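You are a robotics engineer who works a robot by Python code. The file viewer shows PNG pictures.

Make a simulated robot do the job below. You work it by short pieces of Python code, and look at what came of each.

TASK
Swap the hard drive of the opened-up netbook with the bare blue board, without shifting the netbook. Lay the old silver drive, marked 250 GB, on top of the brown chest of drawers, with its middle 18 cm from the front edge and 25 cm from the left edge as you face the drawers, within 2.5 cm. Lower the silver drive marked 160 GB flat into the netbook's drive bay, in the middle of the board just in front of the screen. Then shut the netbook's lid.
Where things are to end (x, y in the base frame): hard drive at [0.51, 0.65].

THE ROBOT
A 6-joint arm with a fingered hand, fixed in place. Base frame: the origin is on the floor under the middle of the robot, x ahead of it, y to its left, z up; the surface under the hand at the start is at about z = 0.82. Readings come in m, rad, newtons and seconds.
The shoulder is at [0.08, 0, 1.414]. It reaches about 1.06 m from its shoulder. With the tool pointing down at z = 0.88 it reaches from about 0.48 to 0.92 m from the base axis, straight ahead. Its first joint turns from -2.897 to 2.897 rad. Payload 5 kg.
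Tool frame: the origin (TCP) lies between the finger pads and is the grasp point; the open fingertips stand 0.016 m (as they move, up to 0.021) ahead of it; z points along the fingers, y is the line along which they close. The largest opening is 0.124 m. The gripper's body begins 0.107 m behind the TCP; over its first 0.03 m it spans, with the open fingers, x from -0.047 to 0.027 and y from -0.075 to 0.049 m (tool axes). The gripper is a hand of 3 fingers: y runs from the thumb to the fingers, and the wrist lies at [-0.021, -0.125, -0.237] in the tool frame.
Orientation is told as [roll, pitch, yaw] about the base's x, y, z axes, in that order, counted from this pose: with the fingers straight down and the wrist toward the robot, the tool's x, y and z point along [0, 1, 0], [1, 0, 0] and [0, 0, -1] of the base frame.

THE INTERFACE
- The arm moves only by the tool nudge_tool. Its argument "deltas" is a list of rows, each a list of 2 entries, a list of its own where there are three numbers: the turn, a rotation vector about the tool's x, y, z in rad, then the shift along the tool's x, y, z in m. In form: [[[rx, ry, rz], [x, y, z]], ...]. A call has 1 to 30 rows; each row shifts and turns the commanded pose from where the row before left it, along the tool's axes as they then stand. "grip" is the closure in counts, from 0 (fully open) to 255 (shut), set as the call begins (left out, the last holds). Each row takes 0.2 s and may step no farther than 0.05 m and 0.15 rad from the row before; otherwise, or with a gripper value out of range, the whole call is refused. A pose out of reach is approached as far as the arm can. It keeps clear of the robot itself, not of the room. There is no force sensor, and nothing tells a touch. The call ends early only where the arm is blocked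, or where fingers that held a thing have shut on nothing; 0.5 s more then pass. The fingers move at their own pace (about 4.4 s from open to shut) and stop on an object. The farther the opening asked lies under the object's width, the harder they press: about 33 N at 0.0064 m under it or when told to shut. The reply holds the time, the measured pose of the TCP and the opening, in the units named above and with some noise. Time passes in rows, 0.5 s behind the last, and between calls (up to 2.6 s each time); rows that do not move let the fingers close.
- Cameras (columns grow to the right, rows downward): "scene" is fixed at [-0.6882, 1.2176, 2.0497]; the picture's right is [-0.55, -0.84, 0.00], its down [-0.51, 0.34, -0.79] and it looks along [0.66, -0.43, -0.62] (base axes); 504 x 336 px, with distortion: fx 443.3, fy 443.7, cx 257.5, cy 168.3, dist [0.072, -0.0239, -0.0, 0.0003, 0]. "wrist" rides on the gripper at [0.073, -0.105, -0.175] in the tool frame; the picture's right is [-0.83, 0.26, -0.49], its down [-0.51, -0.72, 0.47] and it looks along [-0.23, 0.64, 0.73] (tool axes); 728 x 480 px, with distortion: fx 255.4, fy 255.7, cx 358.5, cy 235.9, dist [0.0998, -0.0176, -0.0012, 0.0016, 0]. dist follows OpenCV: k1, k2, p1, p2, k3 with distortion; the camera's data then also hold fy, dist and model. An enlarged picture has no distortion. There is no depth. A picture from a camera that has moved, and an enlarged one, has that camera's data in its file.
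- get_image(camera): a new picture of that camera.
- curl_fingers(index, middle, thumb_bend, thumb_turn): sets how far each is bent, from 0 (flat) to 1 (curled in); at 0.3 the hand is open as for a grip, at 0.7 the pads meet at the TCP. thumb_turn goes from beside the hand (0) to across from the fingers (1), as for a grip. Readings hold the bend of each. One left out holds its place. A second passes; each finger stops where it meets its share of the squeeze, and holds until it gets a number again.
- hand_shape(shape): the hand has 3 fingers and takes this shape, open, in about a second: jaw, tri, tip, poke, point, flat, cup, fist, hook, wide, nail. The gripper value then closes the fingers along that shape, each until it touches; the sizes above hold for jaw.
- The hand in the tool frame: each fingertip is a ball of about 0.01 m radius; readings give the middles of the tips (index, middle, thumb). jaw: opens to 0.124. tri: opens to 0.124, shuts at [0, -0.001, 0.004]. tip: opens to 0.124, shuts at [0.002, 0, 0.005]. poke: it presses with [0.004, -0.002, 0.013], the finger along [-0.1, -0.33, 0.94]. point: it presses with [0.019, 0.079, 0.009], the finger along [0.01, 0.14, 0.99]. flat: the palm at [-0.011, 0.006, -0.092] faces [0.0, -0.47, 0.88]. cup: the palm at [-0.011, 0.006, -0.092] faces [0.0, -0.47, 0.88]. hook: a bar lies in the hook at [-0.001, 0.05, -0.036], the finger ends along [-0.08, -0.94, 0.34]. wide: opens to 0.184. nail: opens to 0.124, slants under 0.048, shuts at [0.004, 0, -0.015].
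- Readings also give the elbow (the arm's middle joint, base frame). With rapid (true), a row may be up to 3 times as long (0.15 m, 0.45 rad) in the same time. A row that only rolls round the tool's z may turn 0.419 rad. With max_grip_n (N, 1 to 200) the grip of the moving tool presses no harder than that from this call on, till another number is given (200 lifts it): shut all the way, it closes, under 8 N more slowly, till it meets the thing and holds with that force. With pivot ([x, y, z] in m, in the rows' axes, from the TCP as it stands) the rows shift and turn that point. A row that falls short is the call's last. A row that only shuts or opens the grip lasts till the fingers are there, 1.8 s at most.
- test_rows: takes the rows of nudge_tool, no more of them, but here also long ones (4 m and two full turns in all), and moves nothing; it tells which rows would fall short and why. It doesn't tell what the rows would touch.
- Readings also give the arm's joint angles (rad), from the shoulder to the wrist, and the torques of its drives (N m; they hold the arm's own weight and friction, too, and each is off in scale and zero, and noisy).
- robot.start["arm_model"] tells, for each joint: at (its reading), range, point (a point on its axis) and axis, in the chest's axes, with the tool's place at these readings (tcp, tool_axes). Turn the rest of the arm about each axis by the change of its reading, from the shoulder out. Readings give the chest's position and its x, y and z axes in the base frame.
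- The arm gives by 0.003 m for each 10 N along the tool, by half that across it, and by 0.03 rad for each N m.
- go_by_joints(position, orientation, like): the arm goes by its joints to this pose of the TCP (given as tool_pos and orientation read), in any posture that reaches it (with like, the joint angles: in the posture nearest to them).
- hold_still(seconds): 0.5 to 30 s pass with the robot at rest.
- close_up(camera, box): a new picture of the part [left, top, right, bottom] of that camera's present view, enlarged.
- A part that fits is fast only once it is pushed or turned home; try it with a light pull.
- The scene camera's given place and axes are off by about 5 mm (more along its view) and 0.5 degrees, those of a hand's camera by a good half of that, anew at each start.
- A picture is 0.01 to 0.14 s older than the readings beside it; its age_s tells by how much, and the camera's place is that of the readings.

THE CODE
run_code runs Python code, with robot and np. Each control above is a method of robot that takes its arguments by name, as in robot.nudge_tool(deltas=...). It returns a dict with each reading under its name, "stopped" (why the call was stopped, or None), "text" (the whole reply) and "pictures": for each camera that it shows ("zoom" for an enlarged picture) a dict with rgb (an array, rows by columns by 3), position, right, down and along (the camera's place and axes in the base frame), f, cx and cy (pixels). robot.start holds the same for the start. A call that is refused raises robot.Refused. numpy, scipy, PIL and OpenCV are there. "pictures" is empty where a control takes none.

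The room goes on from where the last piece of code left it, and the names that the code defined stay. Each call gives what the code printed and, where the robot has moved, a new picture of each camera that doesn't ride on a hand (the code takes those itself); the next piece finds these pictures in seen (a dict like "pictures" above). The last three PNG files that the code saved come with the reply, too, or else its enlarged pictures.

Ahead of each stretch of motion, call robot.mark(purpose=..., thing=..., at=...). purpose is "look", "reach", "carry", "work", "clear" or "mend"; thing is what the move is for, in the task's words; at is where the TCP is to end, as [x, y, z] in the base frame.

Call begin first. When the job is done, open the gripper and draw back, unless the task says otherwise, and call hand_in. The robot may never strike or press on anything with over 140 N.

Request:
begin()

```text
The code runs in /workdir/runs/start0.
time_s: 0.0
tool_pos: [0.7186, 0.1938, 1.1764]
orientation: [0.0, 0.0, 0.0]
opening: 0.1237
shape: jaw
bend: [0.3, 0.3, 0.3, 0.97]
fingertips: [[0.009, 0.0703, 0.0047], [-0.0155, 0.0712, 0.0054], [0.0007, -0.0717, 0.0023]]
joint angles: [-0.325, 0.726, 0.0, 1.827, -0.206, -1.927, 0.188]
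joint torques: [0.93, 27.95, -2.37, 12.39, -0.13, 1.84, 0.05]
elbow: [0.3685, 0.0965, 1.1316]
chest position: [0.001, -0.0005, 1.4143]
chest axes: [[1.0, 0.0004, 0.0], [-0.0004, 1.0, 0.0], [0.0, 0.0, 1.0]]
at 0 s; pictures: scene
```

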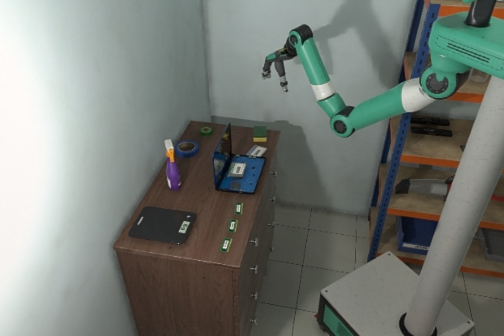

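```python
from PIL import Image
import cv2
print(robot.start.keys())
print(robot.start['arm_model'])
r=robot.close_up(camera='scene',box=[195,110,295,210])
z1=r['pictures']['zoom']; print({k:v for k,v in z1.items() if k!='rgb'}, z1['rgb'].shape)
Image.fromarray(z1['rgb']).save('z1.png')
r=robot.close_up(camera='scene',box=[100,100,310,280])
z2=r['pictures']['zoom']
Image.fromarray(z2['rgb']).save('z2.png')
r=robot.get_image(camera='wrist')
w0=r['pictures']['wrist']; print({k:v for k,v in w0.items() if k!='rgb'})
Image.fromarray(w0['rgb']).save('w0.png')
print(r['text'])
```

```text
dict_keys(['stopped', 'text', 'time_s', 'tool_pos', 'orientation', 'opening', 'shape', 'bend', 'fingertips', 'joint angles', 'joint torques', 'elbow', 'chest position', 'chest axes', 'pictures', 'arm_model'])
{'at': [-0.32411, 0.72676, 0.0, 1.82788, -0.2056, -1.92719, 0.18919], 'range': [[-2.86234, 2.86234], [-1.15192, 2.16421], [0.0, 0.0], [0.03491, 2.56563], [-2.86234, 2.86234], [-2.00713, 0.95993], [-3.00197, 3.00197]], 'point': [[0.08, 0.0, 0.1069], [0.08, 0.0, 0.0002], [0.1584, 0.0263, -0.0929], [0.3694, 0.0972, -0.2836], [0.4625, 0.1285, -0.2075], [0.5939, 0.1726, 0.0008], [0.636, 0.1726, -0.0551]], 'axis': [[0.0, 0.0, -1.0], [0.3184, -0.9479, 0.0], [0.0, 0.0, 0.0], [0.3184, -0.9479, 0.0], [0.525, 0.1764, 0.8326], [0.1506, -0.9821, 0.1131], [0.6018, 0.0003, -0.7986]], 'slides': [False, False, False, False, False, False, False], 'tcp': [0.7187, 0.194, -0.2366], 'tool_axes': [[-0.0004, 1.0, 0.0001], [1.0, 0.0004, 0.0], [0.0, 0.0001, -1.0]]}
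{'position': array([-0.6882,  1.2176,  2.0497]), 'right': array([-0.5494, -0.8355,  0.    ]), 'down': array([-0.5141,  0.338 , -0.7883]), 'along': array([ 0.6587, -0.4331, -0.6152]), 'f': 1473.6, 'cx': 293.4, 'cy': 193.3, 'age_s': 0.082} (332, 504, 3)
{'position': array([0.6125, 0.2671, 1.3518]), 'right': array([ 0.2629, -0.8303,  0.4915]), 'down': array([-0.7221, -0.5072, -0.4706]), 'along': array([ 0.6399, -0.2312, -0.7329]), 'f': 255.4, 'cx': 358.5, 'cy': 235.9, 'fy': 255.7, 'dist': array([ 0.0998, -0.0176, -0.0012,  0.0016,  0.    ]), 'model': 'radial', 'age_s': 0.065}
taken
at 0 s; pictures: z1.png, z2.png, w0.png
```

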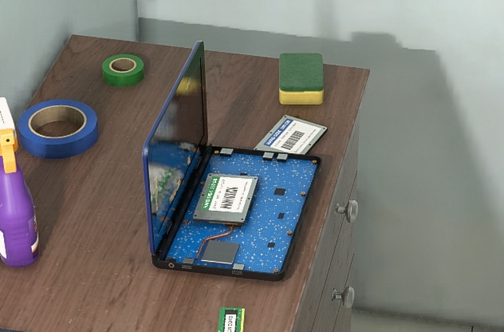

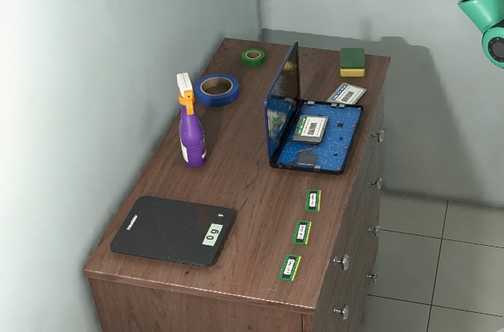

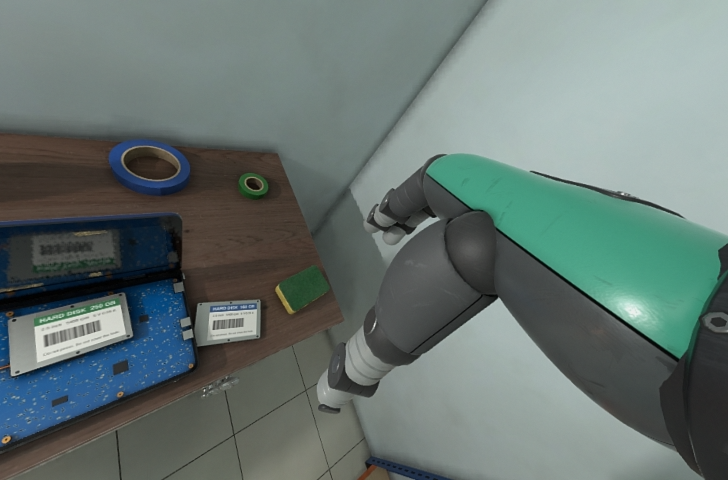

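```python
def zoom(cam,box,name):
    r=robot.close_up(camera=cam,box=box)
    z=r['pictures']['zoom']
    Image.fromarray(z['rgb']).save(name+'.png')
    print(name,z['rgb'].shape,{k:(np.round(v,4) if not isinstance(v,str) else v) for k,v in z.items() if k!='rgb'})
    return z
wa=zoom('wrist',[0,270,180,390],'wa')
wb=zoom('wrist',[165,275,300,365],'wb')
sa=zoom('scene',[205,140,289,196],'sa')
```

```text
wa (479, 728, 3) {'position': array([0.6125, 0.2671, 1.3518]), 'right': array([ 0.2629, -0.8303,  0.4915]), 'down': array([-0.7221, -0.5072, -0.4706]), 'along': array([ 0.6399, -0.2312, -0.7329]), 'f': np.float64(1072.9), 'cx': np.float64(1396.4), 'cy': np.float64(-130.8), 'age_s': np.float64(0.065)}
wb (479, 728, 3) {'position': array([0.6125, 0.2671, 1.3518]), 'right': array([ 0.2629, -0.8303,  0.4915]), 'down': array([-0.7221, -0.5072, -0.4706]), 'along': array([ 0.6399, -0.2312, -0.7329]), 'f': np.float64(1385.8), 'cx': np.float64(1021.0), 'cy': np.float64(-203.5), 'age_s': np.float64(0.065)}
sa (332, 504, 3) {'position': array([-0.6882,  1.2176,  2.0497]), 'right': array([-0.5494, -0.8355,  0.    ]), 'down': array([-0.5141,  0.338 , -0.7883]), 'along': array([ 0.6587, -0.4331, -0.6152]), 'f': np.float64(2630.5), 'cx': np.float64(314.1), 'cy': np.float64(167.4), 'age_s': np.float64(0.082)}
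at 0 s; pictures: wa.png, wb.png, sa.png
```

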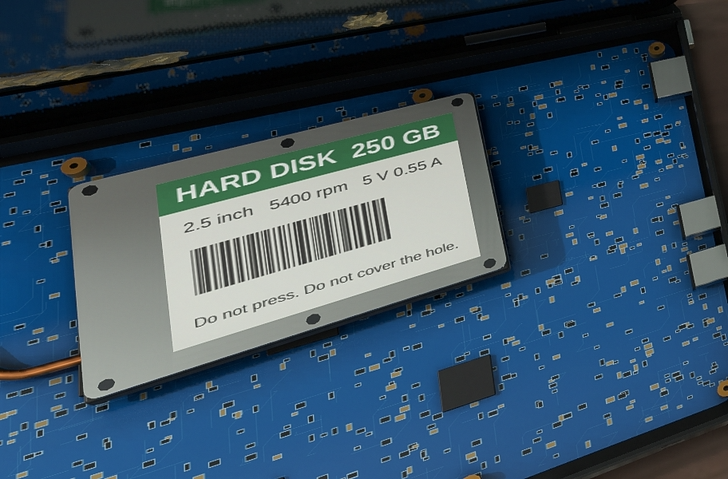

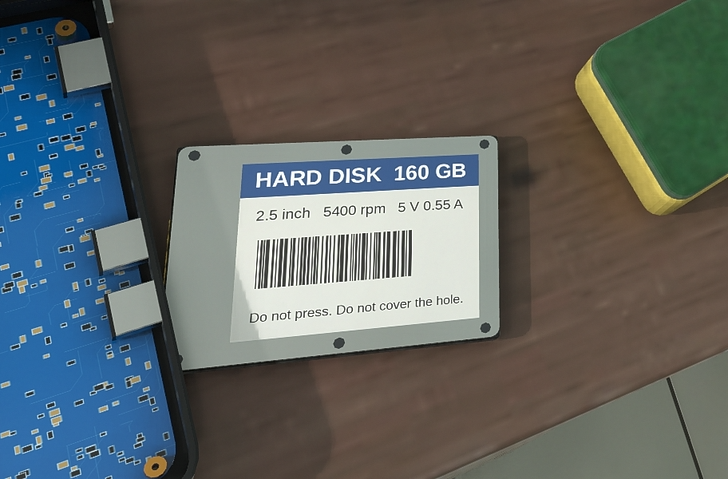

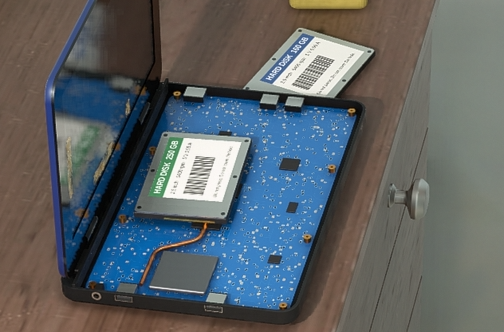

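```python
def ray(p,u,v):
    f=p['f']; fy=p.get('fy',f)
    if 'dist' in p:
        K=np.array([[f,0,p['cx']],[0,fy,p['cy']],[0,0,1]])
        xy=cv2.undistortPointsIter(np.array([[[u,v]]],float),K,np.array(p['dist']),None,None,(3,100,1e-9))[0,0] if hasattr(cv2,'undistortPointsIter') else cv2.undistortPoints(np.array([[[u,v]]],float),K,np.array(p['dist']))[0,0]
    else: xy=[(u-p['cx'])/f,(v-p['cy'])/fy]
    d=xy[0]*np.array(p['right'])+xy[1]*np.array(p['down'])+np.array(p['along'])
    return np.array(p['position'],float),d/np.linalg.norm(d)
def onz(p,u,v,z):
    o,d=ray(p,u,v); return o+d*(z-o[2])/d[2]
def tri(*obs):
    A=np.zeros((3,3));b=np.zeros(3);rs=[]
    for p,u,v in obs:
        o,d=ray(p,u,v);M=np.eye(3)-np.outer(d,d);A+=M;b+=M@o;rs.append((o,M))
    X=np.linalg.solve(A,b)
    return X,[float(np.linalg.norm(M@(X-o))) for o,M in rs]
def proj(p,X):
    X=np.atleast_2d(X)-np.array(p['position'])
    x=X@np.array(p['right'])/(X@np.array(p['along']));y=X@np.array(p['down'])/(X@np.array(p['along']))
    if 'dist' in p:
        k1,k2,p1,p2,k3=p['dist'];r2=x*x+y*y;s=1+k1*r2+k2*r2*r2
        x,y=x*s+2*p1*x*y+p2*(r2+2*x*x),y*s+p1*(r2+2*y*y)+2*p2*x*y
    return np.c_[p['f']*x+p['cx'],p.get('fy',p['f'])*y+p['cy']]
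np.set_printoptions(precision=4,suppress=True)
def big(p,box,name,s=3):
    im=Image.fromarray(p['rgb']).crop(box); im=im.resize((im.width*s,im.height*s),Image.LANCZOS); im.save(name+'.png')
big(sa,(100,100,300,250),'b1',5)
big(sa,(220,10,400,130),'b2',5)
sb=zoom('scene',[195,115,279,171],'sb')
```

```text
sb (332, 504, 3) {'position': array([-0.6882,  1.2176,  2.0497]), 'right': array([-0.5494, -0.8355,  0.    ]), 'down': array([-0.5141,  0.338 , -0.7883]), 'along': array([ 0.6587, -0.4331, -0.6152]), 'f': np.float64(2634.3), 'cx': np.float64(373.7), 'cy': np.float64(315.9), 'age_s': np.float64(0.082)}
at 0 s; pictures: b1.png, b2.png, sb.png
```

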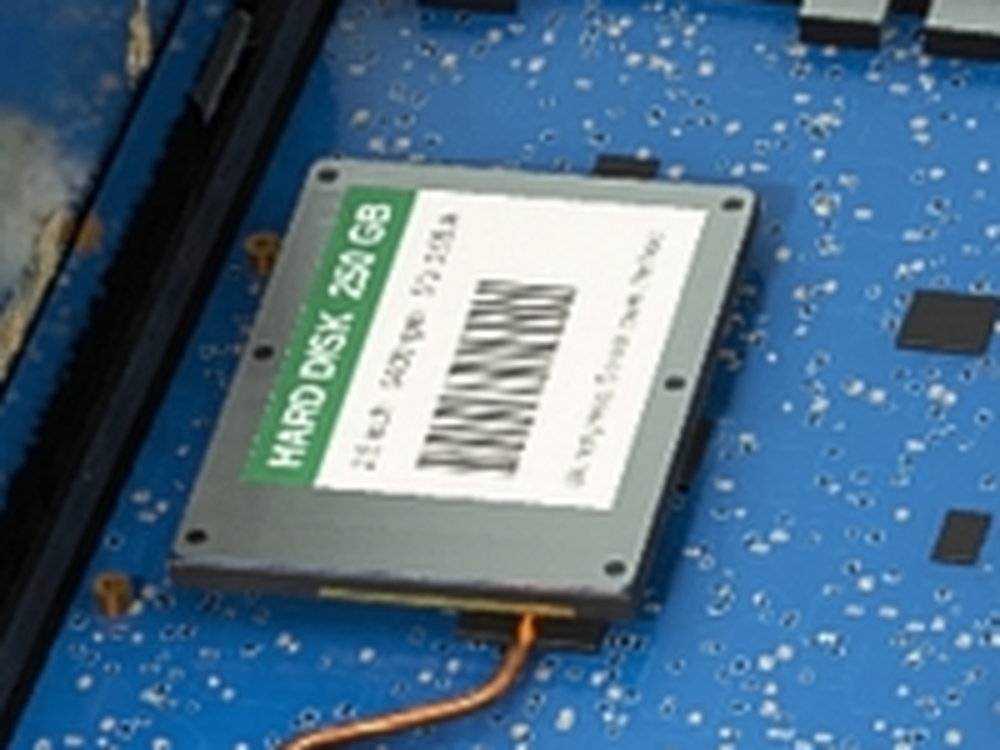

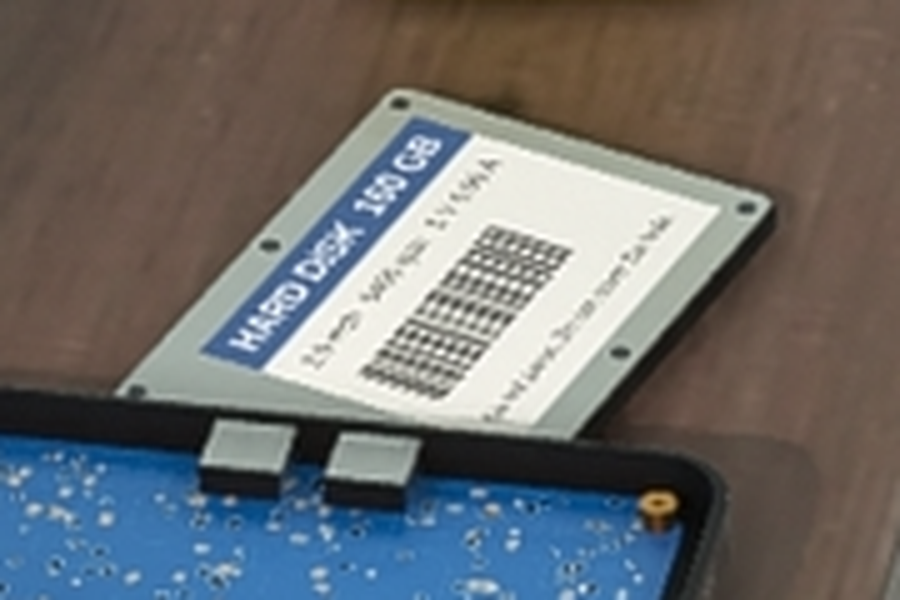

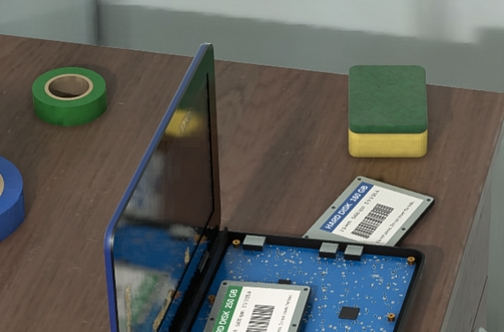

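```python
def c(u,v,ox,oy,s=5): return ((u+0.5)/s-0.5+ox,(v+0.5)/s-0.5+oy)
old={'TL':((89.5,190),c(196,537,100,100)),'TM':((287.5,143),c(263,353,100,100)),'TR':((457,102),c(328,175,100,100)),
     'BL':((106,385),c(615,568,100,100)),'BM':((313,319),c(675,383,100,100)),'BR':((489.5,263),c(733,204,100,100))}
O={}
for k,(a,b) in old.items():
    O[k],e=tri((wa,*a),(sa,*b));print(k,O[k],np.round(e,4))
new={'TL':((194,155.5),c(137,391,220,10)),'TM':((346,149.5),c(269,245,220,10)),'TR':((484.5,144),c(400,104,220,10)),'BM':((339,343),c(620,352,220,10)),'BR':((485.5,328),c(747,208,220,10))}
N={}
for k,(a,b) in new.items():
    N[k],e=tri((wb,*a),(sa,*b));print(k,N[k],np.round(e,4))
print('standoffs')
print(tri((wa,73,165),(sa,*c(113,585,100,100))))
print(tri((wa,422,95),(sa,*c(262,243,100,100))))
print(tri((wb,155,466),(sa,*c(658,503,220,10))))
print(tri((wb,65.5,28),(sa,177,93)))
print('chip',tri((wa,490,355),(sa,*c(914,292,100,100))))
print('table corner far right back',tri((w0,278,153),(z2,224,38)),' front',tri((w0,343,319),(z2,391,57)))
print(np.linalg.norm(O['TL']-O['TR']),np.linalg.norm(O['TL']-O['BL']),np.linalg.norm(N['TL']-N['TR']),np.linalg.norm(N['TR']-N['BR']))
for z in (0.82,):
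    print([onz(z2,*q,z) for q in [(224,38),(391,57),(83,269),(316,308)]])
```

```text
TL [0.6502 0.4916 0.828 ] [0.0012 0.0012]
TM [0.6843 0.46   0.8267] [0.0012 0.0012]
TR [0.7186 0.4284 0.8255] [0.0011 0.0011]
BL [0.606  0.4448 0.8309] [0.0022 0.0022]
BM [0.6401 0.4132 0.8296] [0.0021 0.0021]
BR [0.6744 0.3814 0.8282] [0.0021 0.0021]
TL [0.7537 0.3313 0.8093] [0.0019 0.0019]
TM [0.7775 0.2907 0.8076] [0.0023 0.0023]
TR [0.8015 0.2495 0.8056] [0.0025 0.0025]
BM [0.7204 0.2592 0.8085] [0.0034 0.0034]
BR [0.7439 0.2182 0.8069] [0.0037 0.0037]
standoffs
(array([0.6551, 0.5037, 0.821 ]), [0.0007783417683013098, 0.000778341768301531])
(array([0.7171, 0.4414, 0.8187]), [0.000999455544838633, 0.0009994555448386453])
(array([0.6675, 0.2876, 0.823 ]), [0.00340094366555027, 0.0034009436655500712])
(array([0.7705, 0.3872, 0.8166]), [0.0009515304310934771, 0.0009515304310933911])
chip (array([0.6499, 0.3634, 0.8193]), [0.0028450550504743946, 0.0028450550504742454])
table corner far right back (array([1.2012, 0.4063, 0.7966]), [0.004477419951065509, 0.004477419951065104])  front (array([0.8534, 0.0579, 0.792 ]), [0.0020891655785920935, 0.0020891655785922085])
0.0931635471583936 0.06447899385095265 0.09482477775035077 0.06565203121254132
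[array([1.1584, 0.4223, 0.82  ]), array([0.82  , 0.0855, 0.82  ]), array([0.5319, 1.0465, 0.82  ]), array([0.1934, 0.7105, 0.82  ])]
at 0 s; pictures: none, as the robot has not moved
```

```python
sh=zoom('scene',[240,20,354,96],'sh')
wl=zoom('wrist',[0,190,210,330],'wl')
wc=zoom('wrist',[0,330,225,480],'wc')
```

```text
sh (332, 504, 3) {'position': array([-0.6882,  1.2176,  2.0497]), 'right': array([-0.5494, -0.8355,  0.    ]), 'down': array([-0.5141,  0.338 , -0.7883]), 'along': array([ 0.6587, -0.4331, -0.6152]), 'f': np.float64(1956.0), 'cx': np.float64(78.7), 'cy': np.float64(648.8), 'age_s': np.float64(0.082)}
wl (479, 728, 3) {'position': array([0.6125, 0.2671, 1.3518]), 'right': array([ 0.2629, -0.8303,  0.4915]), 'down': array([-0.7221, -0.5072, -0.4706]), 'along': array([ 0.6399, -0.2312, -0.7329]), 'f': np.float64(906.2), 'cx': np.float64(1191.5), 'cy': np.float64(157.2), 'age_s': np.float64(0.065)}
wc (479, 728, 3) {'position': array([0.6125, 0.2671, 1.3518]), 'right': array([ 0.2629, -0.8303,  0.4915]), 'down': array([-0.7221, -0.5072, -0.4706]), 'along': array([ 0.6399, -0.2312, -0.7329]), 'f': np.float64(865.8), 'cx': np.float64(1120.5), 'cy': np.float64(-287.6), 'age_s': np.float64(0.065)}
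at 0 s; pictures: sh.png, wl.png, wc.png
```

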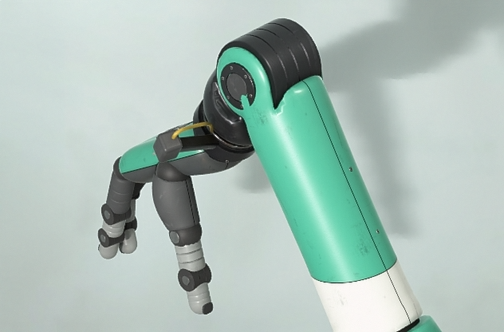

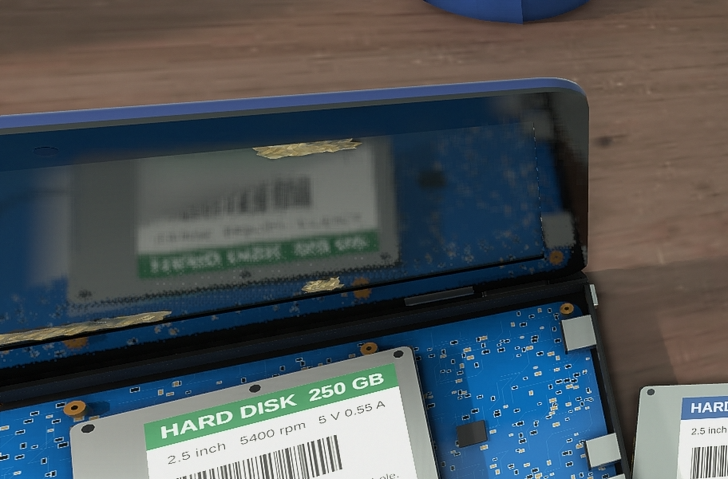

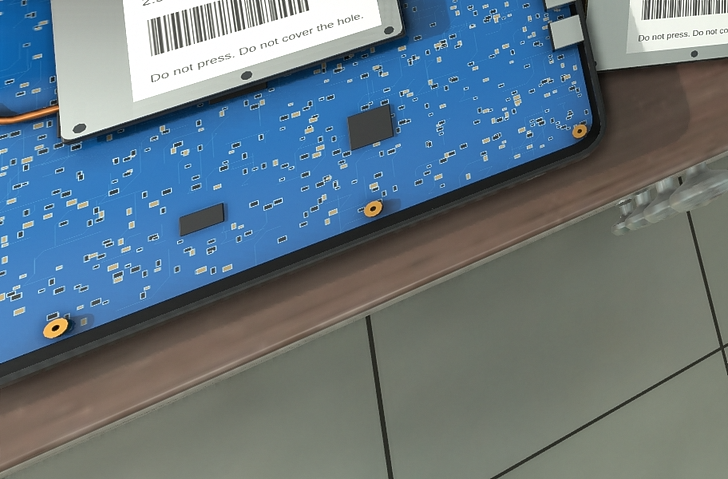

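```python
from scipy.spatial.transform import Rotation as Rot, Slerp
from scipy.optimize import least_squares
AM=robot.start['arm_model']; CH=np.array([0,0,1.414])
R0=np.array([[0,1,0],[1,0,0],[0,0,-1.]]).T
def Rof(rpy): return Rot.from_euler('xyz',rpy).as_matrix()@R0
def rpy_of(R): return Rot.from_matrix(R@R0.T).as_euler('xyz')
def fk(q,full=False):
    R=np.eye(3);t=np.zeros(3);pts=[]
    for i in range(7):
        a=np.array(AM['axis'][i]);p=np.array(AM['point'][i])
        pts.append(R@p+t+CH)
        if np.linalg.norm(a)<.5: continue
        Ri=Rot.from_rotvec(a/np.linalg.norm(a)*(q[i]-AM['at'][i])).as_matrix()
        t=t+R@(p-Ri@p);R=R@Ri
    P=R@np.array(AM['tcp'])+t+CH;RR=R@np.array(AM['tool_axes']).T
    return (P,RR,np.array(pts)) if full else (P,RR)
IDX=[0,1,3,4,5,6];LO=np.array(AM['range'])[IDX,0];HI=np.array(AM['range'])[IDX,1]
def ik(P,R,q0):
    def f(x):
        q=np.zeros(7);q[IDX]=x;p,r=fk(q)
        return np.r_[p-P,0.3*Rot.from_matrix(r@R.T).as_rotvec()]
    s=least_squares(f,np.clip(np.array(q0)[IDX],LO+1e-4,HI-1e-4),bounds=(LO,HI))
    q=np.zeros(7);q[IDX]=s.x;return q,np.linalg.norm(s.fun)
q0=robot.start['joint angles']
for name,P,ys in [('old',[.662,.436,.83],[-43,47,137,-133]),('new',[.749,.275,.82],[-60,30,120,-150]),('tgt',[.51,.65,.82],[-43,-20,0,47])]:
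    for y in ys:
        best=[]
        for k in range(8):
            qq=np.array(q0) if k==0 else np.r_[-.5,.8,0,1,np.random.uniform(-2.8,2.8),np.random.uniform(-2,.9),np.random.uniform(-3,3)]
            q,e=ik(np.array(P),Rof([0,0,np.radians(y)]),qq)
            if e<1e-3 and not any(np.allclose(q,b,atol=.02) for b in best): best.append(q)
        print(name,y,[np.round(b,2) for b in best])
print('lid top right',tri((wl,560,80),(sb,205,44)))
print('lid bottom right',tri((wl,585,270),(sb,219,226)))
sc=zoom('scene',[190,145,274,201],'sc')
```

```text
old -43 [array([-0.82,  0.86,  0.  ,  0.53, -0.65, -1.42,  1.68])]
old 47 [array([-0.57,  0.52,  0.  ,  1.15,  0.17, -1.04, -0.29])]
old 137 []
old -133 []
new -60 [array([-0.56,  0.9 ,  0.  ,  0.42, -0.66, -1.4 ,  1.76])]
new 30 [array([-0.33,  0.5 ,  0.  ,  1.15,  0.14, -1.01, -0.23])]
new 120 []
new -150 []
tgt -43 []
tgt -20 []
tgt 0 [array([-1.12,  0.93,  0.  ,  0.35, -0.66, -1.07,  1.38]), array([-1.12,  1.08,  0.  ,  0.05,  2.41,  0.95, -1.64]), array([-1.12,  1.08,  0.  ,  0.05, -0.73, -0.95,  1.5 ])]
tgt 47 [array([-0.99,  0.66,  0.  ,  0.87, -0.13, -0.9 ,  0.21])]
lid top right (array([0.7887, 0.3998, 0.9962]), [0.0019687327437552366, 0.0019687327437549057])
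lid bottom right (array([0.7902, 0.3914, 0.8214]), [0.0007825590787019909, 0.0007825590787021247])
sc (332, 504, 3) {'position': array([-0.6882,  1.2176,  2.0497]), 'right': array([-0.5494, -0.8355,  0.    ]), 'down': array([-0.5141,  0.338 , -0.7883]), 'along': array([ 0.6587, -0.4331, -0.6152]), 'f': np.float64(2630.5), 'cx': np.float64(402.9), 'cy': np.float64(137.8), 'age_s': np.float64(0.082)}
at 0 s; pictures: sc.png
```

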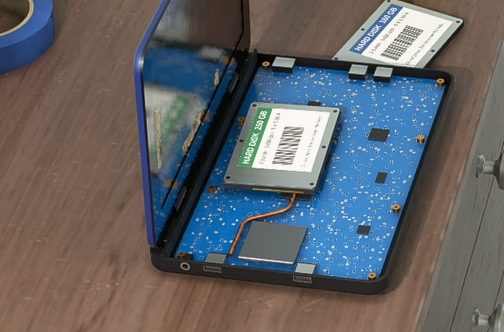

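```python
wt=zoom('wrist',[270,320,430,425],'wt')
wf=zoom('wrist',[330,170,460,256],'wf')
sh2=zoom('scene',[240,40,324,96],'sh2')
P0=np.array(robot.start['tool_pos'])
im=cv2.resize(sh2['rgb'],None,fx=2.5,fy=2.5,interpolation=cv2.INTER_CUBIC)
for t in robot.start['fingertips']+[[0.073,-0.105,-0.175],[-0.021,-0.125,-0.237]]:
    uv=proj(sh2,P0+R0@np.array(t))[0]; cv2.circle(im,tuple(((uv+.5)*2.5).astype(int)),4,(255,0,0),-1)
    print(uv,proj(wt,P0+R0@np.array(t))[0],proj(wf,P0+R0@np.array(t))[0])
Image.fromarray(im).save('sh2.png')
for p,n in((wt,'wt'),(wf,'wf')):
    im=p['rgb'].copy()
    for t in robot.start['fingertips']:
        X=P0+R0@np.array(t);uv=proj(p,X)[0];d=(X-p['position'])@p['along']
        cv2.circle(im,tuple(uv.astype(int)),int(p['f']*.01/d),(255,0,0),1)
    Image.fromarray(im).save(n+'.png')
```

```text
wt (479, 728, 3) {'position': array([0.6125, 0.2671, 1.3518]), 'right': array([ 0.2629, -0.8303,  0.4915]), 'down': array([-0.7221, -0.5072, -0.4706]), 'along': array([ 0.6399, -0.2312, -0.7329]), 'f': np.float64(1183.5), 'cx': np.float64(402.5), 'cy': np.float64(-371.1), 'age_s': np.float64(0.065)}
wf (479, 728, 3) {'position': array([0.6125, 0.2671, 1.3518]), 'right': array([ 0.2629, -0.8303,  0.4915]), 'down': array([-0.7221, -0.5072, -0.4706]), 'along': array([ 0.6399, -0.2312, -0.7329]), 'f': np.float64(1433.2), 'cx': np.float64(163.9), 'cy': np.float64(366.3), 'age_s': np.float64(0.065)}
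sh2 (332, 504, 3) {'position': array([-0.6882,  1.2176,  2.0497]), 'right': array([-0.5494, -0.8355,  0.    ]), 'down': array([-0.5141,  0.338 , -0.7883]), 'along': array([ 0.6587, -0.4331, -0.6152]), 'f': np.float64(2649.6), 'cx': np.float64(106.3), 'cy': np.float64(761.7), 'age_s': np.float64(0.082)}
[155.6204 205.0104] [ 453.7363 -416.7123] [225.9463 311.0642]
[182.2731 197.2576] [ 542.3014 -361.7938] [333.1973 377.5697]
[278.9765 274.9058] [276.36   298.3049] [  11.1464 1176.9388]
[229.7973  75.2265] [ 781.6959 -874.8485] [ 623.1003 -243.7316]
[371.0746 -39.5167] [-3057.4677 -1456.0523] [-4026.0668  -947.5603]
at 0 s; pictures: sh2.png, wt.png, wf.png
```

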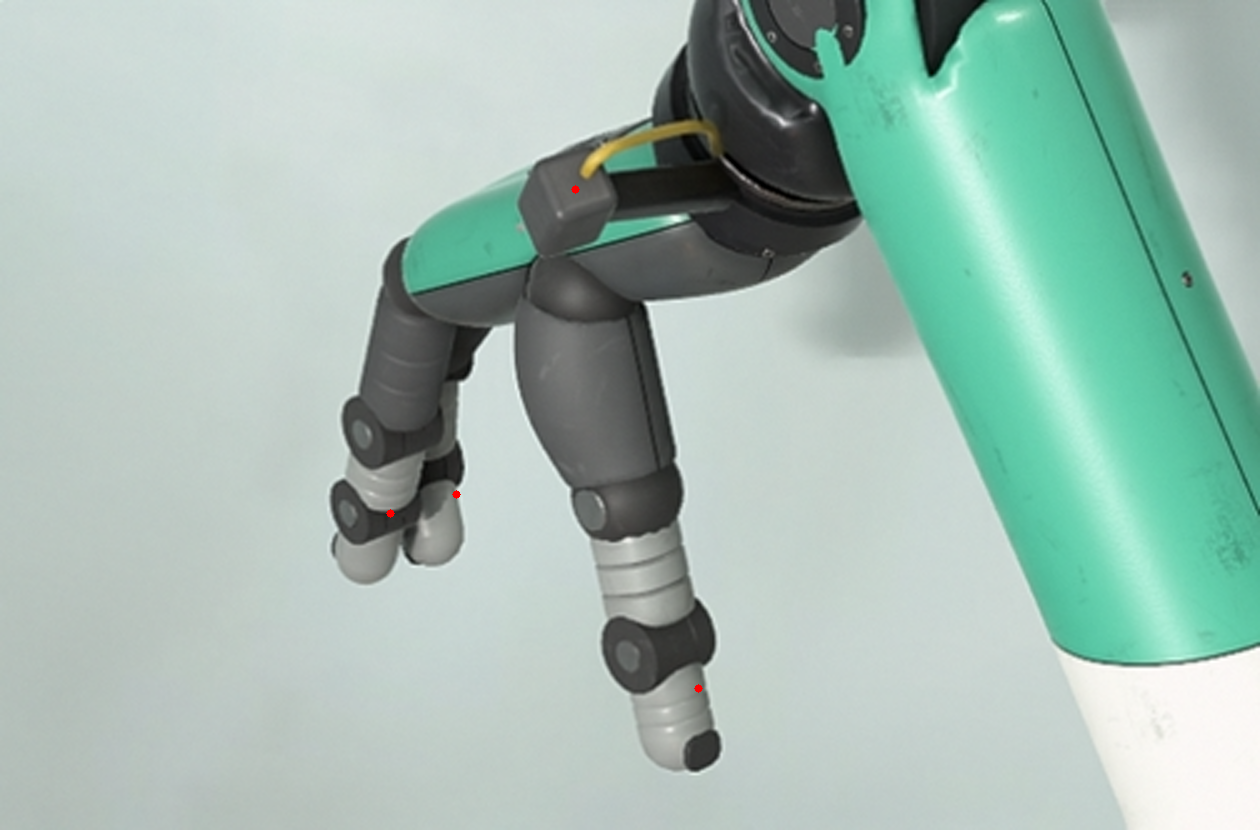

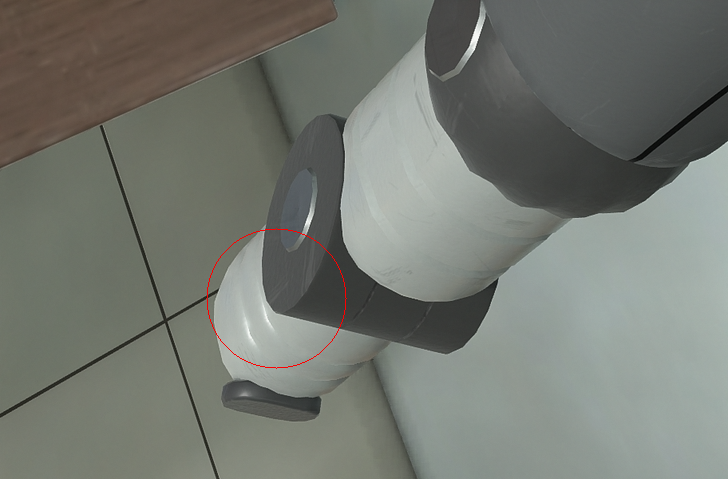

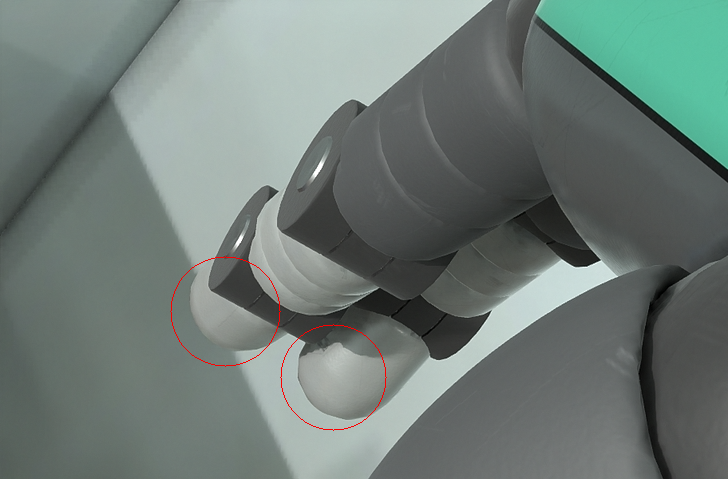

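```python
cmdP=np.array(robot.start['tool_pos']);cmdR=Rof(robot.start['orientation']);last=robot.start
def rows_for(ways,vmax=0.04,wmax=0.12,ease=True,nmin=1,P=None,R=None):
    P=cmdP if P is None else P;R=cmdR if R is None else R
    Ps=[P]+[np.array(w[0],float) for w in ways];Rs=[R]+[w[1] for w in ways]
    seg=[max(np.linalg.norm(Ps[i+1]-Ps[i])/vmax,Rot.from_matrix(Rs[i].T@Rs[i+1]).magnitude()/wmax,1e-6) for i in range(len(ways))]
    T=np.r_[0,np.cumsum(seg)];n=max(nmin,int(np.ceil(T[-1]+(2 if ease else 0))))
    wt_=np.ones(n)
    if ease and n>=4: wt_[[0,-1]]=.3;wt_[[1,-2]]=.7
    s=np.cumsum(wt_)/wt_.sum()*T[-1];s[-1]=T[-1]
    sl=Slerp(T,Rot.from_matrix(Rs));poses=[]
    for t in s: poses.append((np.array([np.interp(t,T,[p[k] for p in Ps]) for k in range(3)]),sl(min(t,T[-1])).as_matrix()))
    return poses
def to_rows(poses):
    P,R=cmdP,cmdR;rows=[]
    for p,r in poses:
        rows.append([Rot.from_matrix(R.T@r).as_rotvec().tolist(),(R.T@(p-P)).tolist()]);P,R=p,r
    return rows
def show(r):
    print({k:r[k] for k in ['stopped','time_s','tool_pos','orientation','opening','bend','fingertips','joint angles','joint torques'] if k in r})
def run(poses,**kw):
    global cmdP,cmdR,last
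    for i in range(0,len(poses),30):
        ch=poses[i:i+30]
        last=robot.nudge_tool(deltas=to_rows(ch),**kw);cmdP,cmdR=ch[-1]
        if last['stopped']: print(last['text']);break
    show(last);print('err',np.array(last['tool_pos'])-cmdP,Rot.from_matrix(Rof(last['orientation'])@cmdR.T).as_rotvec())
    return last
def Rg(yaw,tilt=0,pitch=0): return Rof([0,0,np.radians(yaw)])@Rot.from_euler('y',tilt,degrees=True).as_matrix()@Rot.from_euler('x',pitch,degrees=True).as_matrix()
def wrist(name):
    p=robot.get_image(camera='wrist')['pictures']['wrist'];Image.fromarray(p['rgb']).save(name+'.png');return p
poses=rows_for([([0.668,0.39,1.04],Rg(-32,8))])
print(robot.test_rows(deltas=to_rows(poses))['text'])
robot.mark(purpose='reach',thing='old silver drive marked 250 GB',at=[0.66,0.436,0.85])
run(poses)
w1=wrist('w1');print(last['pictures'].keys())
```

```text
every row is in reach
fingertips at the last pose, as now bent (base frame): [[0.733, 0.361, 1.038], [0.721, 0.339, 1.033], [0.607, 0.428, 1.039]]
{'stopped': None, 'time_s': 2.4, 'tool_pos': [0.6664, 0.3875, 1.0418], 'orientation': [0.135, 0.001, -0.553], 'opening': 0.1238, 'bend': [0.3, 0.3, 0.3, 0.97], 'fingertips': [[0.009, 0.0703, 0.0047], [-0.0155, 0.0712, 0.0054], [0.0007, -0.0717, 0.0023]], 'joint angles': [-0.733, 0.642, 0.0, 1.51, -0.593, -1.778, 1.094], 'joint torques': [1.58, 27.19, -1.91, 15.06, -1.08, 1.31, -0.06]}
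err [-0.0016 -0.0025  0.0018] [-0.0034  0.0033  0.0055]
dict_keys([])
at 2 s; pictures: scene, w1.png
```

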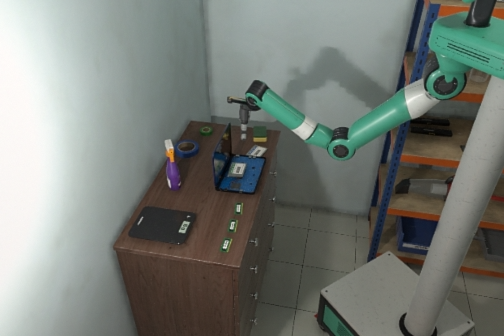

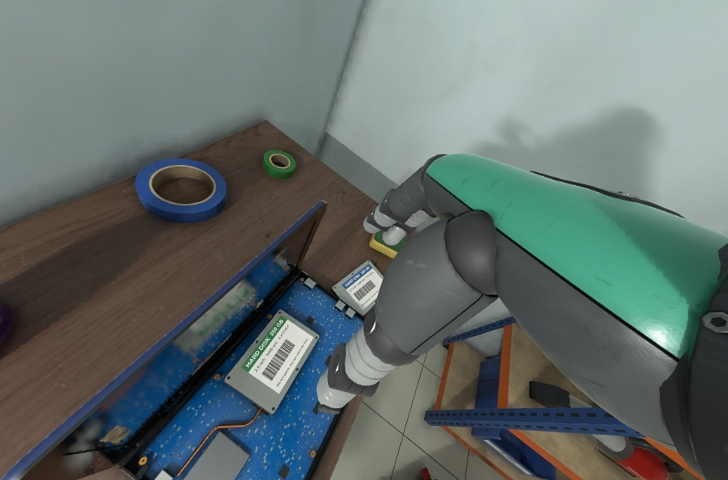

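```python
r=robot.get_image(camera='wrist');print(r.keys());w1=r['pictures']['wrist']
st1=last
w1a=zoom('wrist',[180,295,370,420],'w1a')
w1b=zoom('wrist',[270,240,400,326],'w1b')
s1=zoom('scene',[200,90,284,146],'s1')
```

```text
dict_keys(['stopped', 'text', 'taken', 'pictures'])
w1a (479, 728, 3) {'position': array([0.6026, 0.484 , 1.2263]), 'right': array([-0.2446, -0.8942,  0.375 ]), 'down': array([-0.8444,  0.0064, -0.5356]), 'along': array([ 0.4765, -0.4477, -0.7567]), 'f': np.float64(1017.3), 'cx': np.float64(682.3), 'cy': np.float64(-225.3), 'age_s': np.float64(0.087)}
w1b (479, 728, 3) {'position': array([0.6026, 0.484 , 1.2263]), 'right': array([-0.2446, -0.8942,  0.375 ]), 'down': array([-0.8444,  0.0064, -0.5356]), 'along': array([ 0.4765, -0.4477, -0.7567]), 'f': np.float64(1440.9), 'cx': np.float64(494.6), 'cy': np.float64(-23.1), 'age_s': np.float64(0.087)}
s1 (332, 504, 3) {'position': array([-0.6882,  1.2176,  2.0497]), 'right': array([-0.5494, -0.8355,  0.    ]), 'down': array([-0.5141,  0.338 , -0.7883]), 'along': array([ 0.6587, -0.4331, -0.6152]), 'f': np.float64(2634.3), 'cx': np.float64(343.9), 'cy': np.float64(463.9), 'age_s': np.float64(0.07)}
at 2 s; pictures: w1a.png, w1b.png, s1.png
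```

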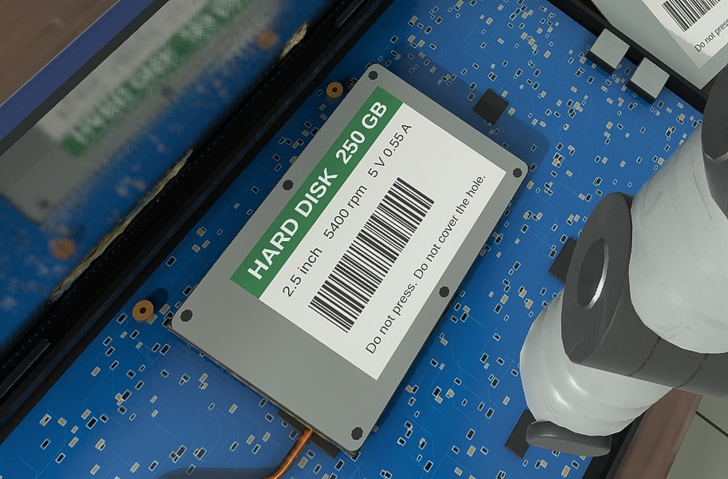

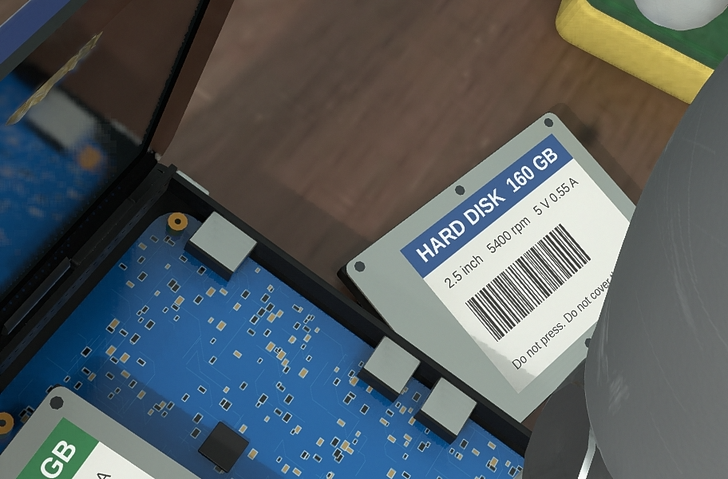

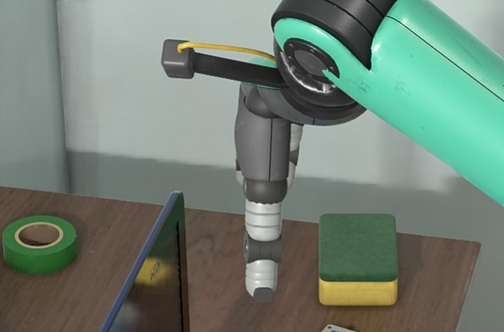

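```python
def blob(p,u,v,r=9):
    g=p['rgb'].astype(float).mean(2);u0,v0=int(round(u)),int(round(v))
    a=g[max(v0-r,0):v0+r+1,max(u0-r,0):u0+r+1];lo=g[v0-1:v0+2,u0-1:u0+2].mean();hi=np.percentile(a,80)
    m=(a<(lo+hi)/2).astype(np.uint8);n,lab=cv2.connectedComponents(m,connectivity=4)
    l=lab[v0-max(v0-r,0),u0-max(u0-r,0)];ys,xs=np.nonzero(lab==l)
    uu,vv=xs.mean()+max(u0-r,0),ys.mean()+max(v0-r,0)
    return (uu,vv) if np.hypot(uu-u,vv-v)<1.6 else (u,v)
OBS=[] # name, view id, pic, u, v, sigma px
def add(name,view,p,u,v,s=0.7,b=False):
    if b: u,v=blob(p,u,v)
    OBS.append((name,view,p,u,v,s))
for k,(a,b) in old.items(): add('o'+k,0,wa,*a,b=True);add('o'+k,'s',sa,*b,0.4)
for k,(a,b) in new.items(): add('n'+k,0,wb,*a,b=True);add('n'+k,'s',sa,*b,0.4)
for k,a in {'TL':(186.5,315),'TM':(288,185),'TR':(373,75),'BL':(357,433.5),'BM':(444,291.5),'BR':(517,173)}.items(): add('o'+k,1,w1a,*a,b=True)
for k,a in {'TL':(359,266),'TM':(460,190),'TR':(549,122)}.items(): add('n'+k,1,w1b,*a,b=True)
add('k1',0,wa,73,165);add('k1','s',sa,*c(113,583,100,100));add('k1',1,w1a,142.5,310)
add('k2',0,wa,422,95);add('k2','s',sa,*c(262,243,100,100));add('k2',1,w1a,334.5,90)
add('k3',0,wb,65.5,28);add('k3','s',sa,177,92.5);add('k3',1,w1b,177.5,221)
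add('k4',0,wb,155,466);add('k4','s',sa,*c(658,503,220,10))
add('k5',0,wc,373,208);add('k5','s',sa,332,168)
add('k6',0,wc,55.5,327.5);add('k6','s',sa,307,237)
add('cBR',0,w0,278,153,1);add('cBR',1,w1,266,120,1);add('cBR','s',z1,72,35,1.5)
add('cFR',0,w0,343,319,1);add('cFR','s',z1,369,69,1.5)
FIX=[]
tips=[P0+R0@np.array(t) for t in robot.start['fingertips']]
FIX+= [(tips[0],'s',sh2,366/2.5,553/2.5,2),(tips[1],'s',sh2,435/2.5,536/2.5,2),(tips[2],'s',sh2,677/2.5,735/2.5,2),(tips[1],0,wf,342,374,4),(tips[0],0,wf,235,305,4)]
def corr(p,x):
    B=np.c_[p['right'],p['down'],p['along']];U,_,Vt=np.linalg.svd(B);B=U@Vt
    B2=B@Rot.from_rotvec(x[:3]).as_matrix();q=dict(p)
    q['position']=np.array(p['position'])+B@x[3:6];q['right'],q['down'],q['along']=B2.T;return q
LEVEL=[['nTL','nTM','nTR','nBM','nBR'],['k1','k2','k3','k4','k5','k6'],['cBR','cFR']]
def bundle():
    global XW,XS,XV,PT
    names=sorted({o[0] for o in OBS});views=sorted({o[1] for o in OBS if o[1]!='s'})
    X0=np.array([tri(*[(o[2],o[3],o[4]) for o in OBS if o[0]==n])[0] for n in names])
    nv=len(views)
    def un(x): return x[:6],x[6:12],dict(zip(views,x[12:12+6*nv].reshape(-1,6))),dict(zip(names,x[12+6*nv:].reshape(-1,3)))
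    def f(x):
        xw,xs,xv,pt=un(x);res=[];cache={}
        for n,v,p,u,vv,s in OBS+FIX:
            if id(p) not in cache: cache[id(p)]=corr(p,xs if v=='s' else xw+xv[v])
            res+=list((proj(cache[id(p)],pt[n] if isinstance(n,str) else n)[0]-[u,vv])/s)
        res+=list(xw[:3]/0.004)+list(xw[3:]/0.0025)+list(xs[:3]/0.008)+list(xs[3:]/[.005,.005,.01])
        for v in views: res+=list(xv[v][:3]/0.001)+list(xv[v][3:]/0.0005)
        for L in LEVEL:
            z=np.array([pt[n][2] for n in L]);res+=list((z-z.mean())/0.0002)
        return np.array(res)
    s=least_squares(f,np.r_[np.zeros(12+6*nv),X0.ravel()],loss='soft_l1',x_scale=0.001)
    XW,XS,XV,PT=un(s.x);sd=np.sqrt(np.diag(np.linalg.inv(s.jac.T@s.jac)));SD=un(sd)[3]
    print('cost',s.cost,len(s.fun),'XW',XW,'XS',XS);print(XV)
    for n in names: print(n,PT[n],SD[n])
    for i,o in enumerate(OBS+FIX):
        if np.abs(s.fun[2*i:2*i+2]).max()>2.5: print('res',o[0],o[1],s.fun[2*i:2*i+2])
bundle()
```

```text
cost 26.205693576876484 149 XW [ 0.0023 -0.0008  0.0042 -0.0017  0.0015  0.0008] XS [0.0087 0.0027 0.0026 0.0013 0.0004 0.0181]
{0: array([ 0.0006,  0.0001, -0.0004,  0.0001, -0.    ,  0.0002]), 1: array([-0.0004, -0.0001,  0.0007, -0.0002,  0.0001, -0.0001])}
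cBR [1.1727 0.4017 0.8282] [0.0052 0.0021 0.0043]
cFR [0.8353 0.0715 0.8282] [0.0036 0.0033 0.0043]
k1 [0.6537 0.4955 0.8417] [0.0015 0.0017 0.0024]
k2 [0.7124 0.435  0.8416] [0.0014 0.0015 0.0024]
k3 [0.7628 0.3828 0.8416] [0.0014 0.0014 0.0024]
k4 [0.664  0.2863 0.8418] [0.0014 0.0014 0.0024]
k5 [0.6131 0.3387 0.8418] [0.0015 0.0015 0.0024]
k6 [0.5536 0.3999 0.8418] [0.0017 0.0017 0.0024]
nBM [0.7135 0.2594 0.8345] [0.0014 0.0014 0.0023]
nBR [0.7353 0.2205 0.8344] [0.0014 0.0014 0.0023]
nTL [0.7462 0.3289 0.8346] [0.0014 0.0013 0.0023]
nTM [0.7682 0.2899 0.8345] [0.0014 0.0013 0.0023]
nTR [0.79   0.251  0.8345] [0.0014 0.0013 0.0023]
oBL [0.6059 0.4383 0.8503] [0.0015 0.0016 0.0022]
oBM [0.6385 0.4076 0.8502] [0.0015 0.0015 0.0022]
oBR [0.671  0.3769 0.8502] [0.0014 0.0015 0.0022]
oTL [0.6488 0.4838 0.8478] [0.0015 0.0016 0.0024]
oTM [0.6813 0.4531 0.8477] [0.0015 0.0015 0.0023]
oTR [0.7139 0.4225 0.8478] [0.0014 0.0015 0.0023]
res k4 s [-0.2035  6.1947]
res k5 s [-1.0007  4.624 ]
res k6 s [-0.3732  6.7803]
at 2 s; pictures: none, as the robot has not moved
```

```python
LEVEL=[['nTL','nTM','nTR','nBM','nBR'],['k1','k2','k3'],['k4','k5','k6'],['cBR','cFR']]
bundle()
def W(p,v=None): return corr(p,XW+(XV[v] if v in XV else 0))
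def S(p): return corr(p,XS)
def ortho(p,C,U,V,hu,hv,name,res=0.0002,grid=0.01):
    us=np.arange(-hu,hu,res);vs=np.arange(hv,-hv,-res);G=C+us[None,:,None]*U+vs[:,None,None]*V
    uv=proj(p,G.reshape(-1,3)).reshape(len(vs),len(us),2).astype(np.float32)
    im=cv2.remap(p['rgb'],uv[...,0],uv[...,1],cv2.INTER_CUBIC)
    if grid:
        for a in np.arange(-int(hu/grid),int(hu/grid)+1)*grid:
            for b in np.arange(-int(hv/grid),int(hv/grid)+1)*grid:
                cv2.circle(im,(int(round((a+hu)/res)),int(round((hv-b)/res))),3 if abs(a)+abs(b)<1e-9 else 1,(255,0,0),-1)
    Image.fromarray(im).save(name+'.png');return im
def unit(v): return v/np.linalg.norm(v)
def frame(pre):
    C=(PT[pre+'TM']+PT[pre+'BM'])/2;U=unit(PT[pre+'TR']-PT[pre+'TL']);V=PT[pre+'TM']-PT[pre+'BM'];V=unit(V-U*(V@U));return C,U,V
Co,Uo,Vo=frame('o');Cn,Un,Vn=frame('n')
print(Co,Uo,Vo,np.degrees(np.arctan2(Uo[1],Uo[0])));print(Cn,Un,Vn,np.degrees(np.arctan2(Un[1],Un[0])))
for pre in 'on': print(np.linalg.norm(PT[pre+'TR']-PT[pre+'TL']),np.linalg.norm(PT[pre+'TM']-PT[pre+'BM']))
ortho(W(w1a,1),Co,Uo,Vo,.09,.07,'o1');ortho(W(wa,0),Co,Uo,Vo,.09,.07,'o2');ortho(W(wb,0),Cn,Un,Vn,.09,.07,'o3');
```

```text
cost 7.2347941163001686 149 XW [-0.0006  0.0001  0.0002 -0.0018  0.0011  0.0019] XS [ 0.0064  0.0043 -0.0032  0.     -0.0028  0.0118]
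{0: array([ 0.0005,  0.0001, -0.0005,  0.0001, -0.0001,  0.    ]), 1: array([-0.0006, -0.0001,  0.0005, -0.0002,  0.0002,  0.    ])}
cBR [1.1733 0.4012 0.8241] [0.0053 0.0021 0.0043]
cFR [0.8372 0.0681 0.8241] [0.0036 0.0034 0.0043]
k1 [0.6531 0.4945 0.8381] [0.0016 0.0017 0.0023]
k2 [0.7122 0.4337 0.8381] [0.0015 0.0015 0.0023]
k3 [0.7629 0.3814 0.8381] [0.0015 0.0014 0.0023]
k4 [0.6633 0.2844 0.8434] [0.0015 0.0014 0.0022]
k5 [0.6125 0.3366 0.8434] [0.0016 0.0015 0.0022]
k6 [0.5532 0.3974 0.8434] [0.0017 0.0016 0.0022]
nBM [0.7134 0.2576 0.832 ] [0.0015 0.0013 0.0022]
nBR [0.7353 0.2185 0.832 ] [0.0015 0.0013 0.0022]
nTL [0.746  0.3274 0.832 ] [0.0015 0.0013 0.0022]
nTM [0.7681 0.2883 0.832 ] [0.0015 0.0013 0.0023]
nTR [0.79   0.2492 0.832 ] [0.0015 0.0013 0.0023]
oBL [0.6052 0.4369 0.8478] [0.0016 0.0016 0.0022]
oBM [0.6379 0.4062 0.8478] [0.0016 0.0015 0.0022]
oBR [0.6706 0.3754 0.8477] [0.0015 0.0014 0.0022]
oTL [0.6482 0.4826 0.8449] [0.0016 0.0016 0.0023]
oTM [0.6809 0.4519 0.8449] [0.0015 0.0015 0.0023]
oTR [0.7136 0.4212 0.8449] [0.0015 0.0015 0.0023]
[0.6594 0.429  0.8463] [ 0.7286 -0.685   0.0006] [ 0.6843  0.7278 -0.0463] -43.23283123865647
[0.7407 0.2729 0.832 ] [ 0.4905 -0.8714 -0.    ] [0.8714 0.4905 0.0004] -60.62669886744673
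0.08974816313519182 0.06279362977400171
0.08966042597717216 0.06274671596571897
at 2 s; pictures: o1.png, o2.png, o3.png
```

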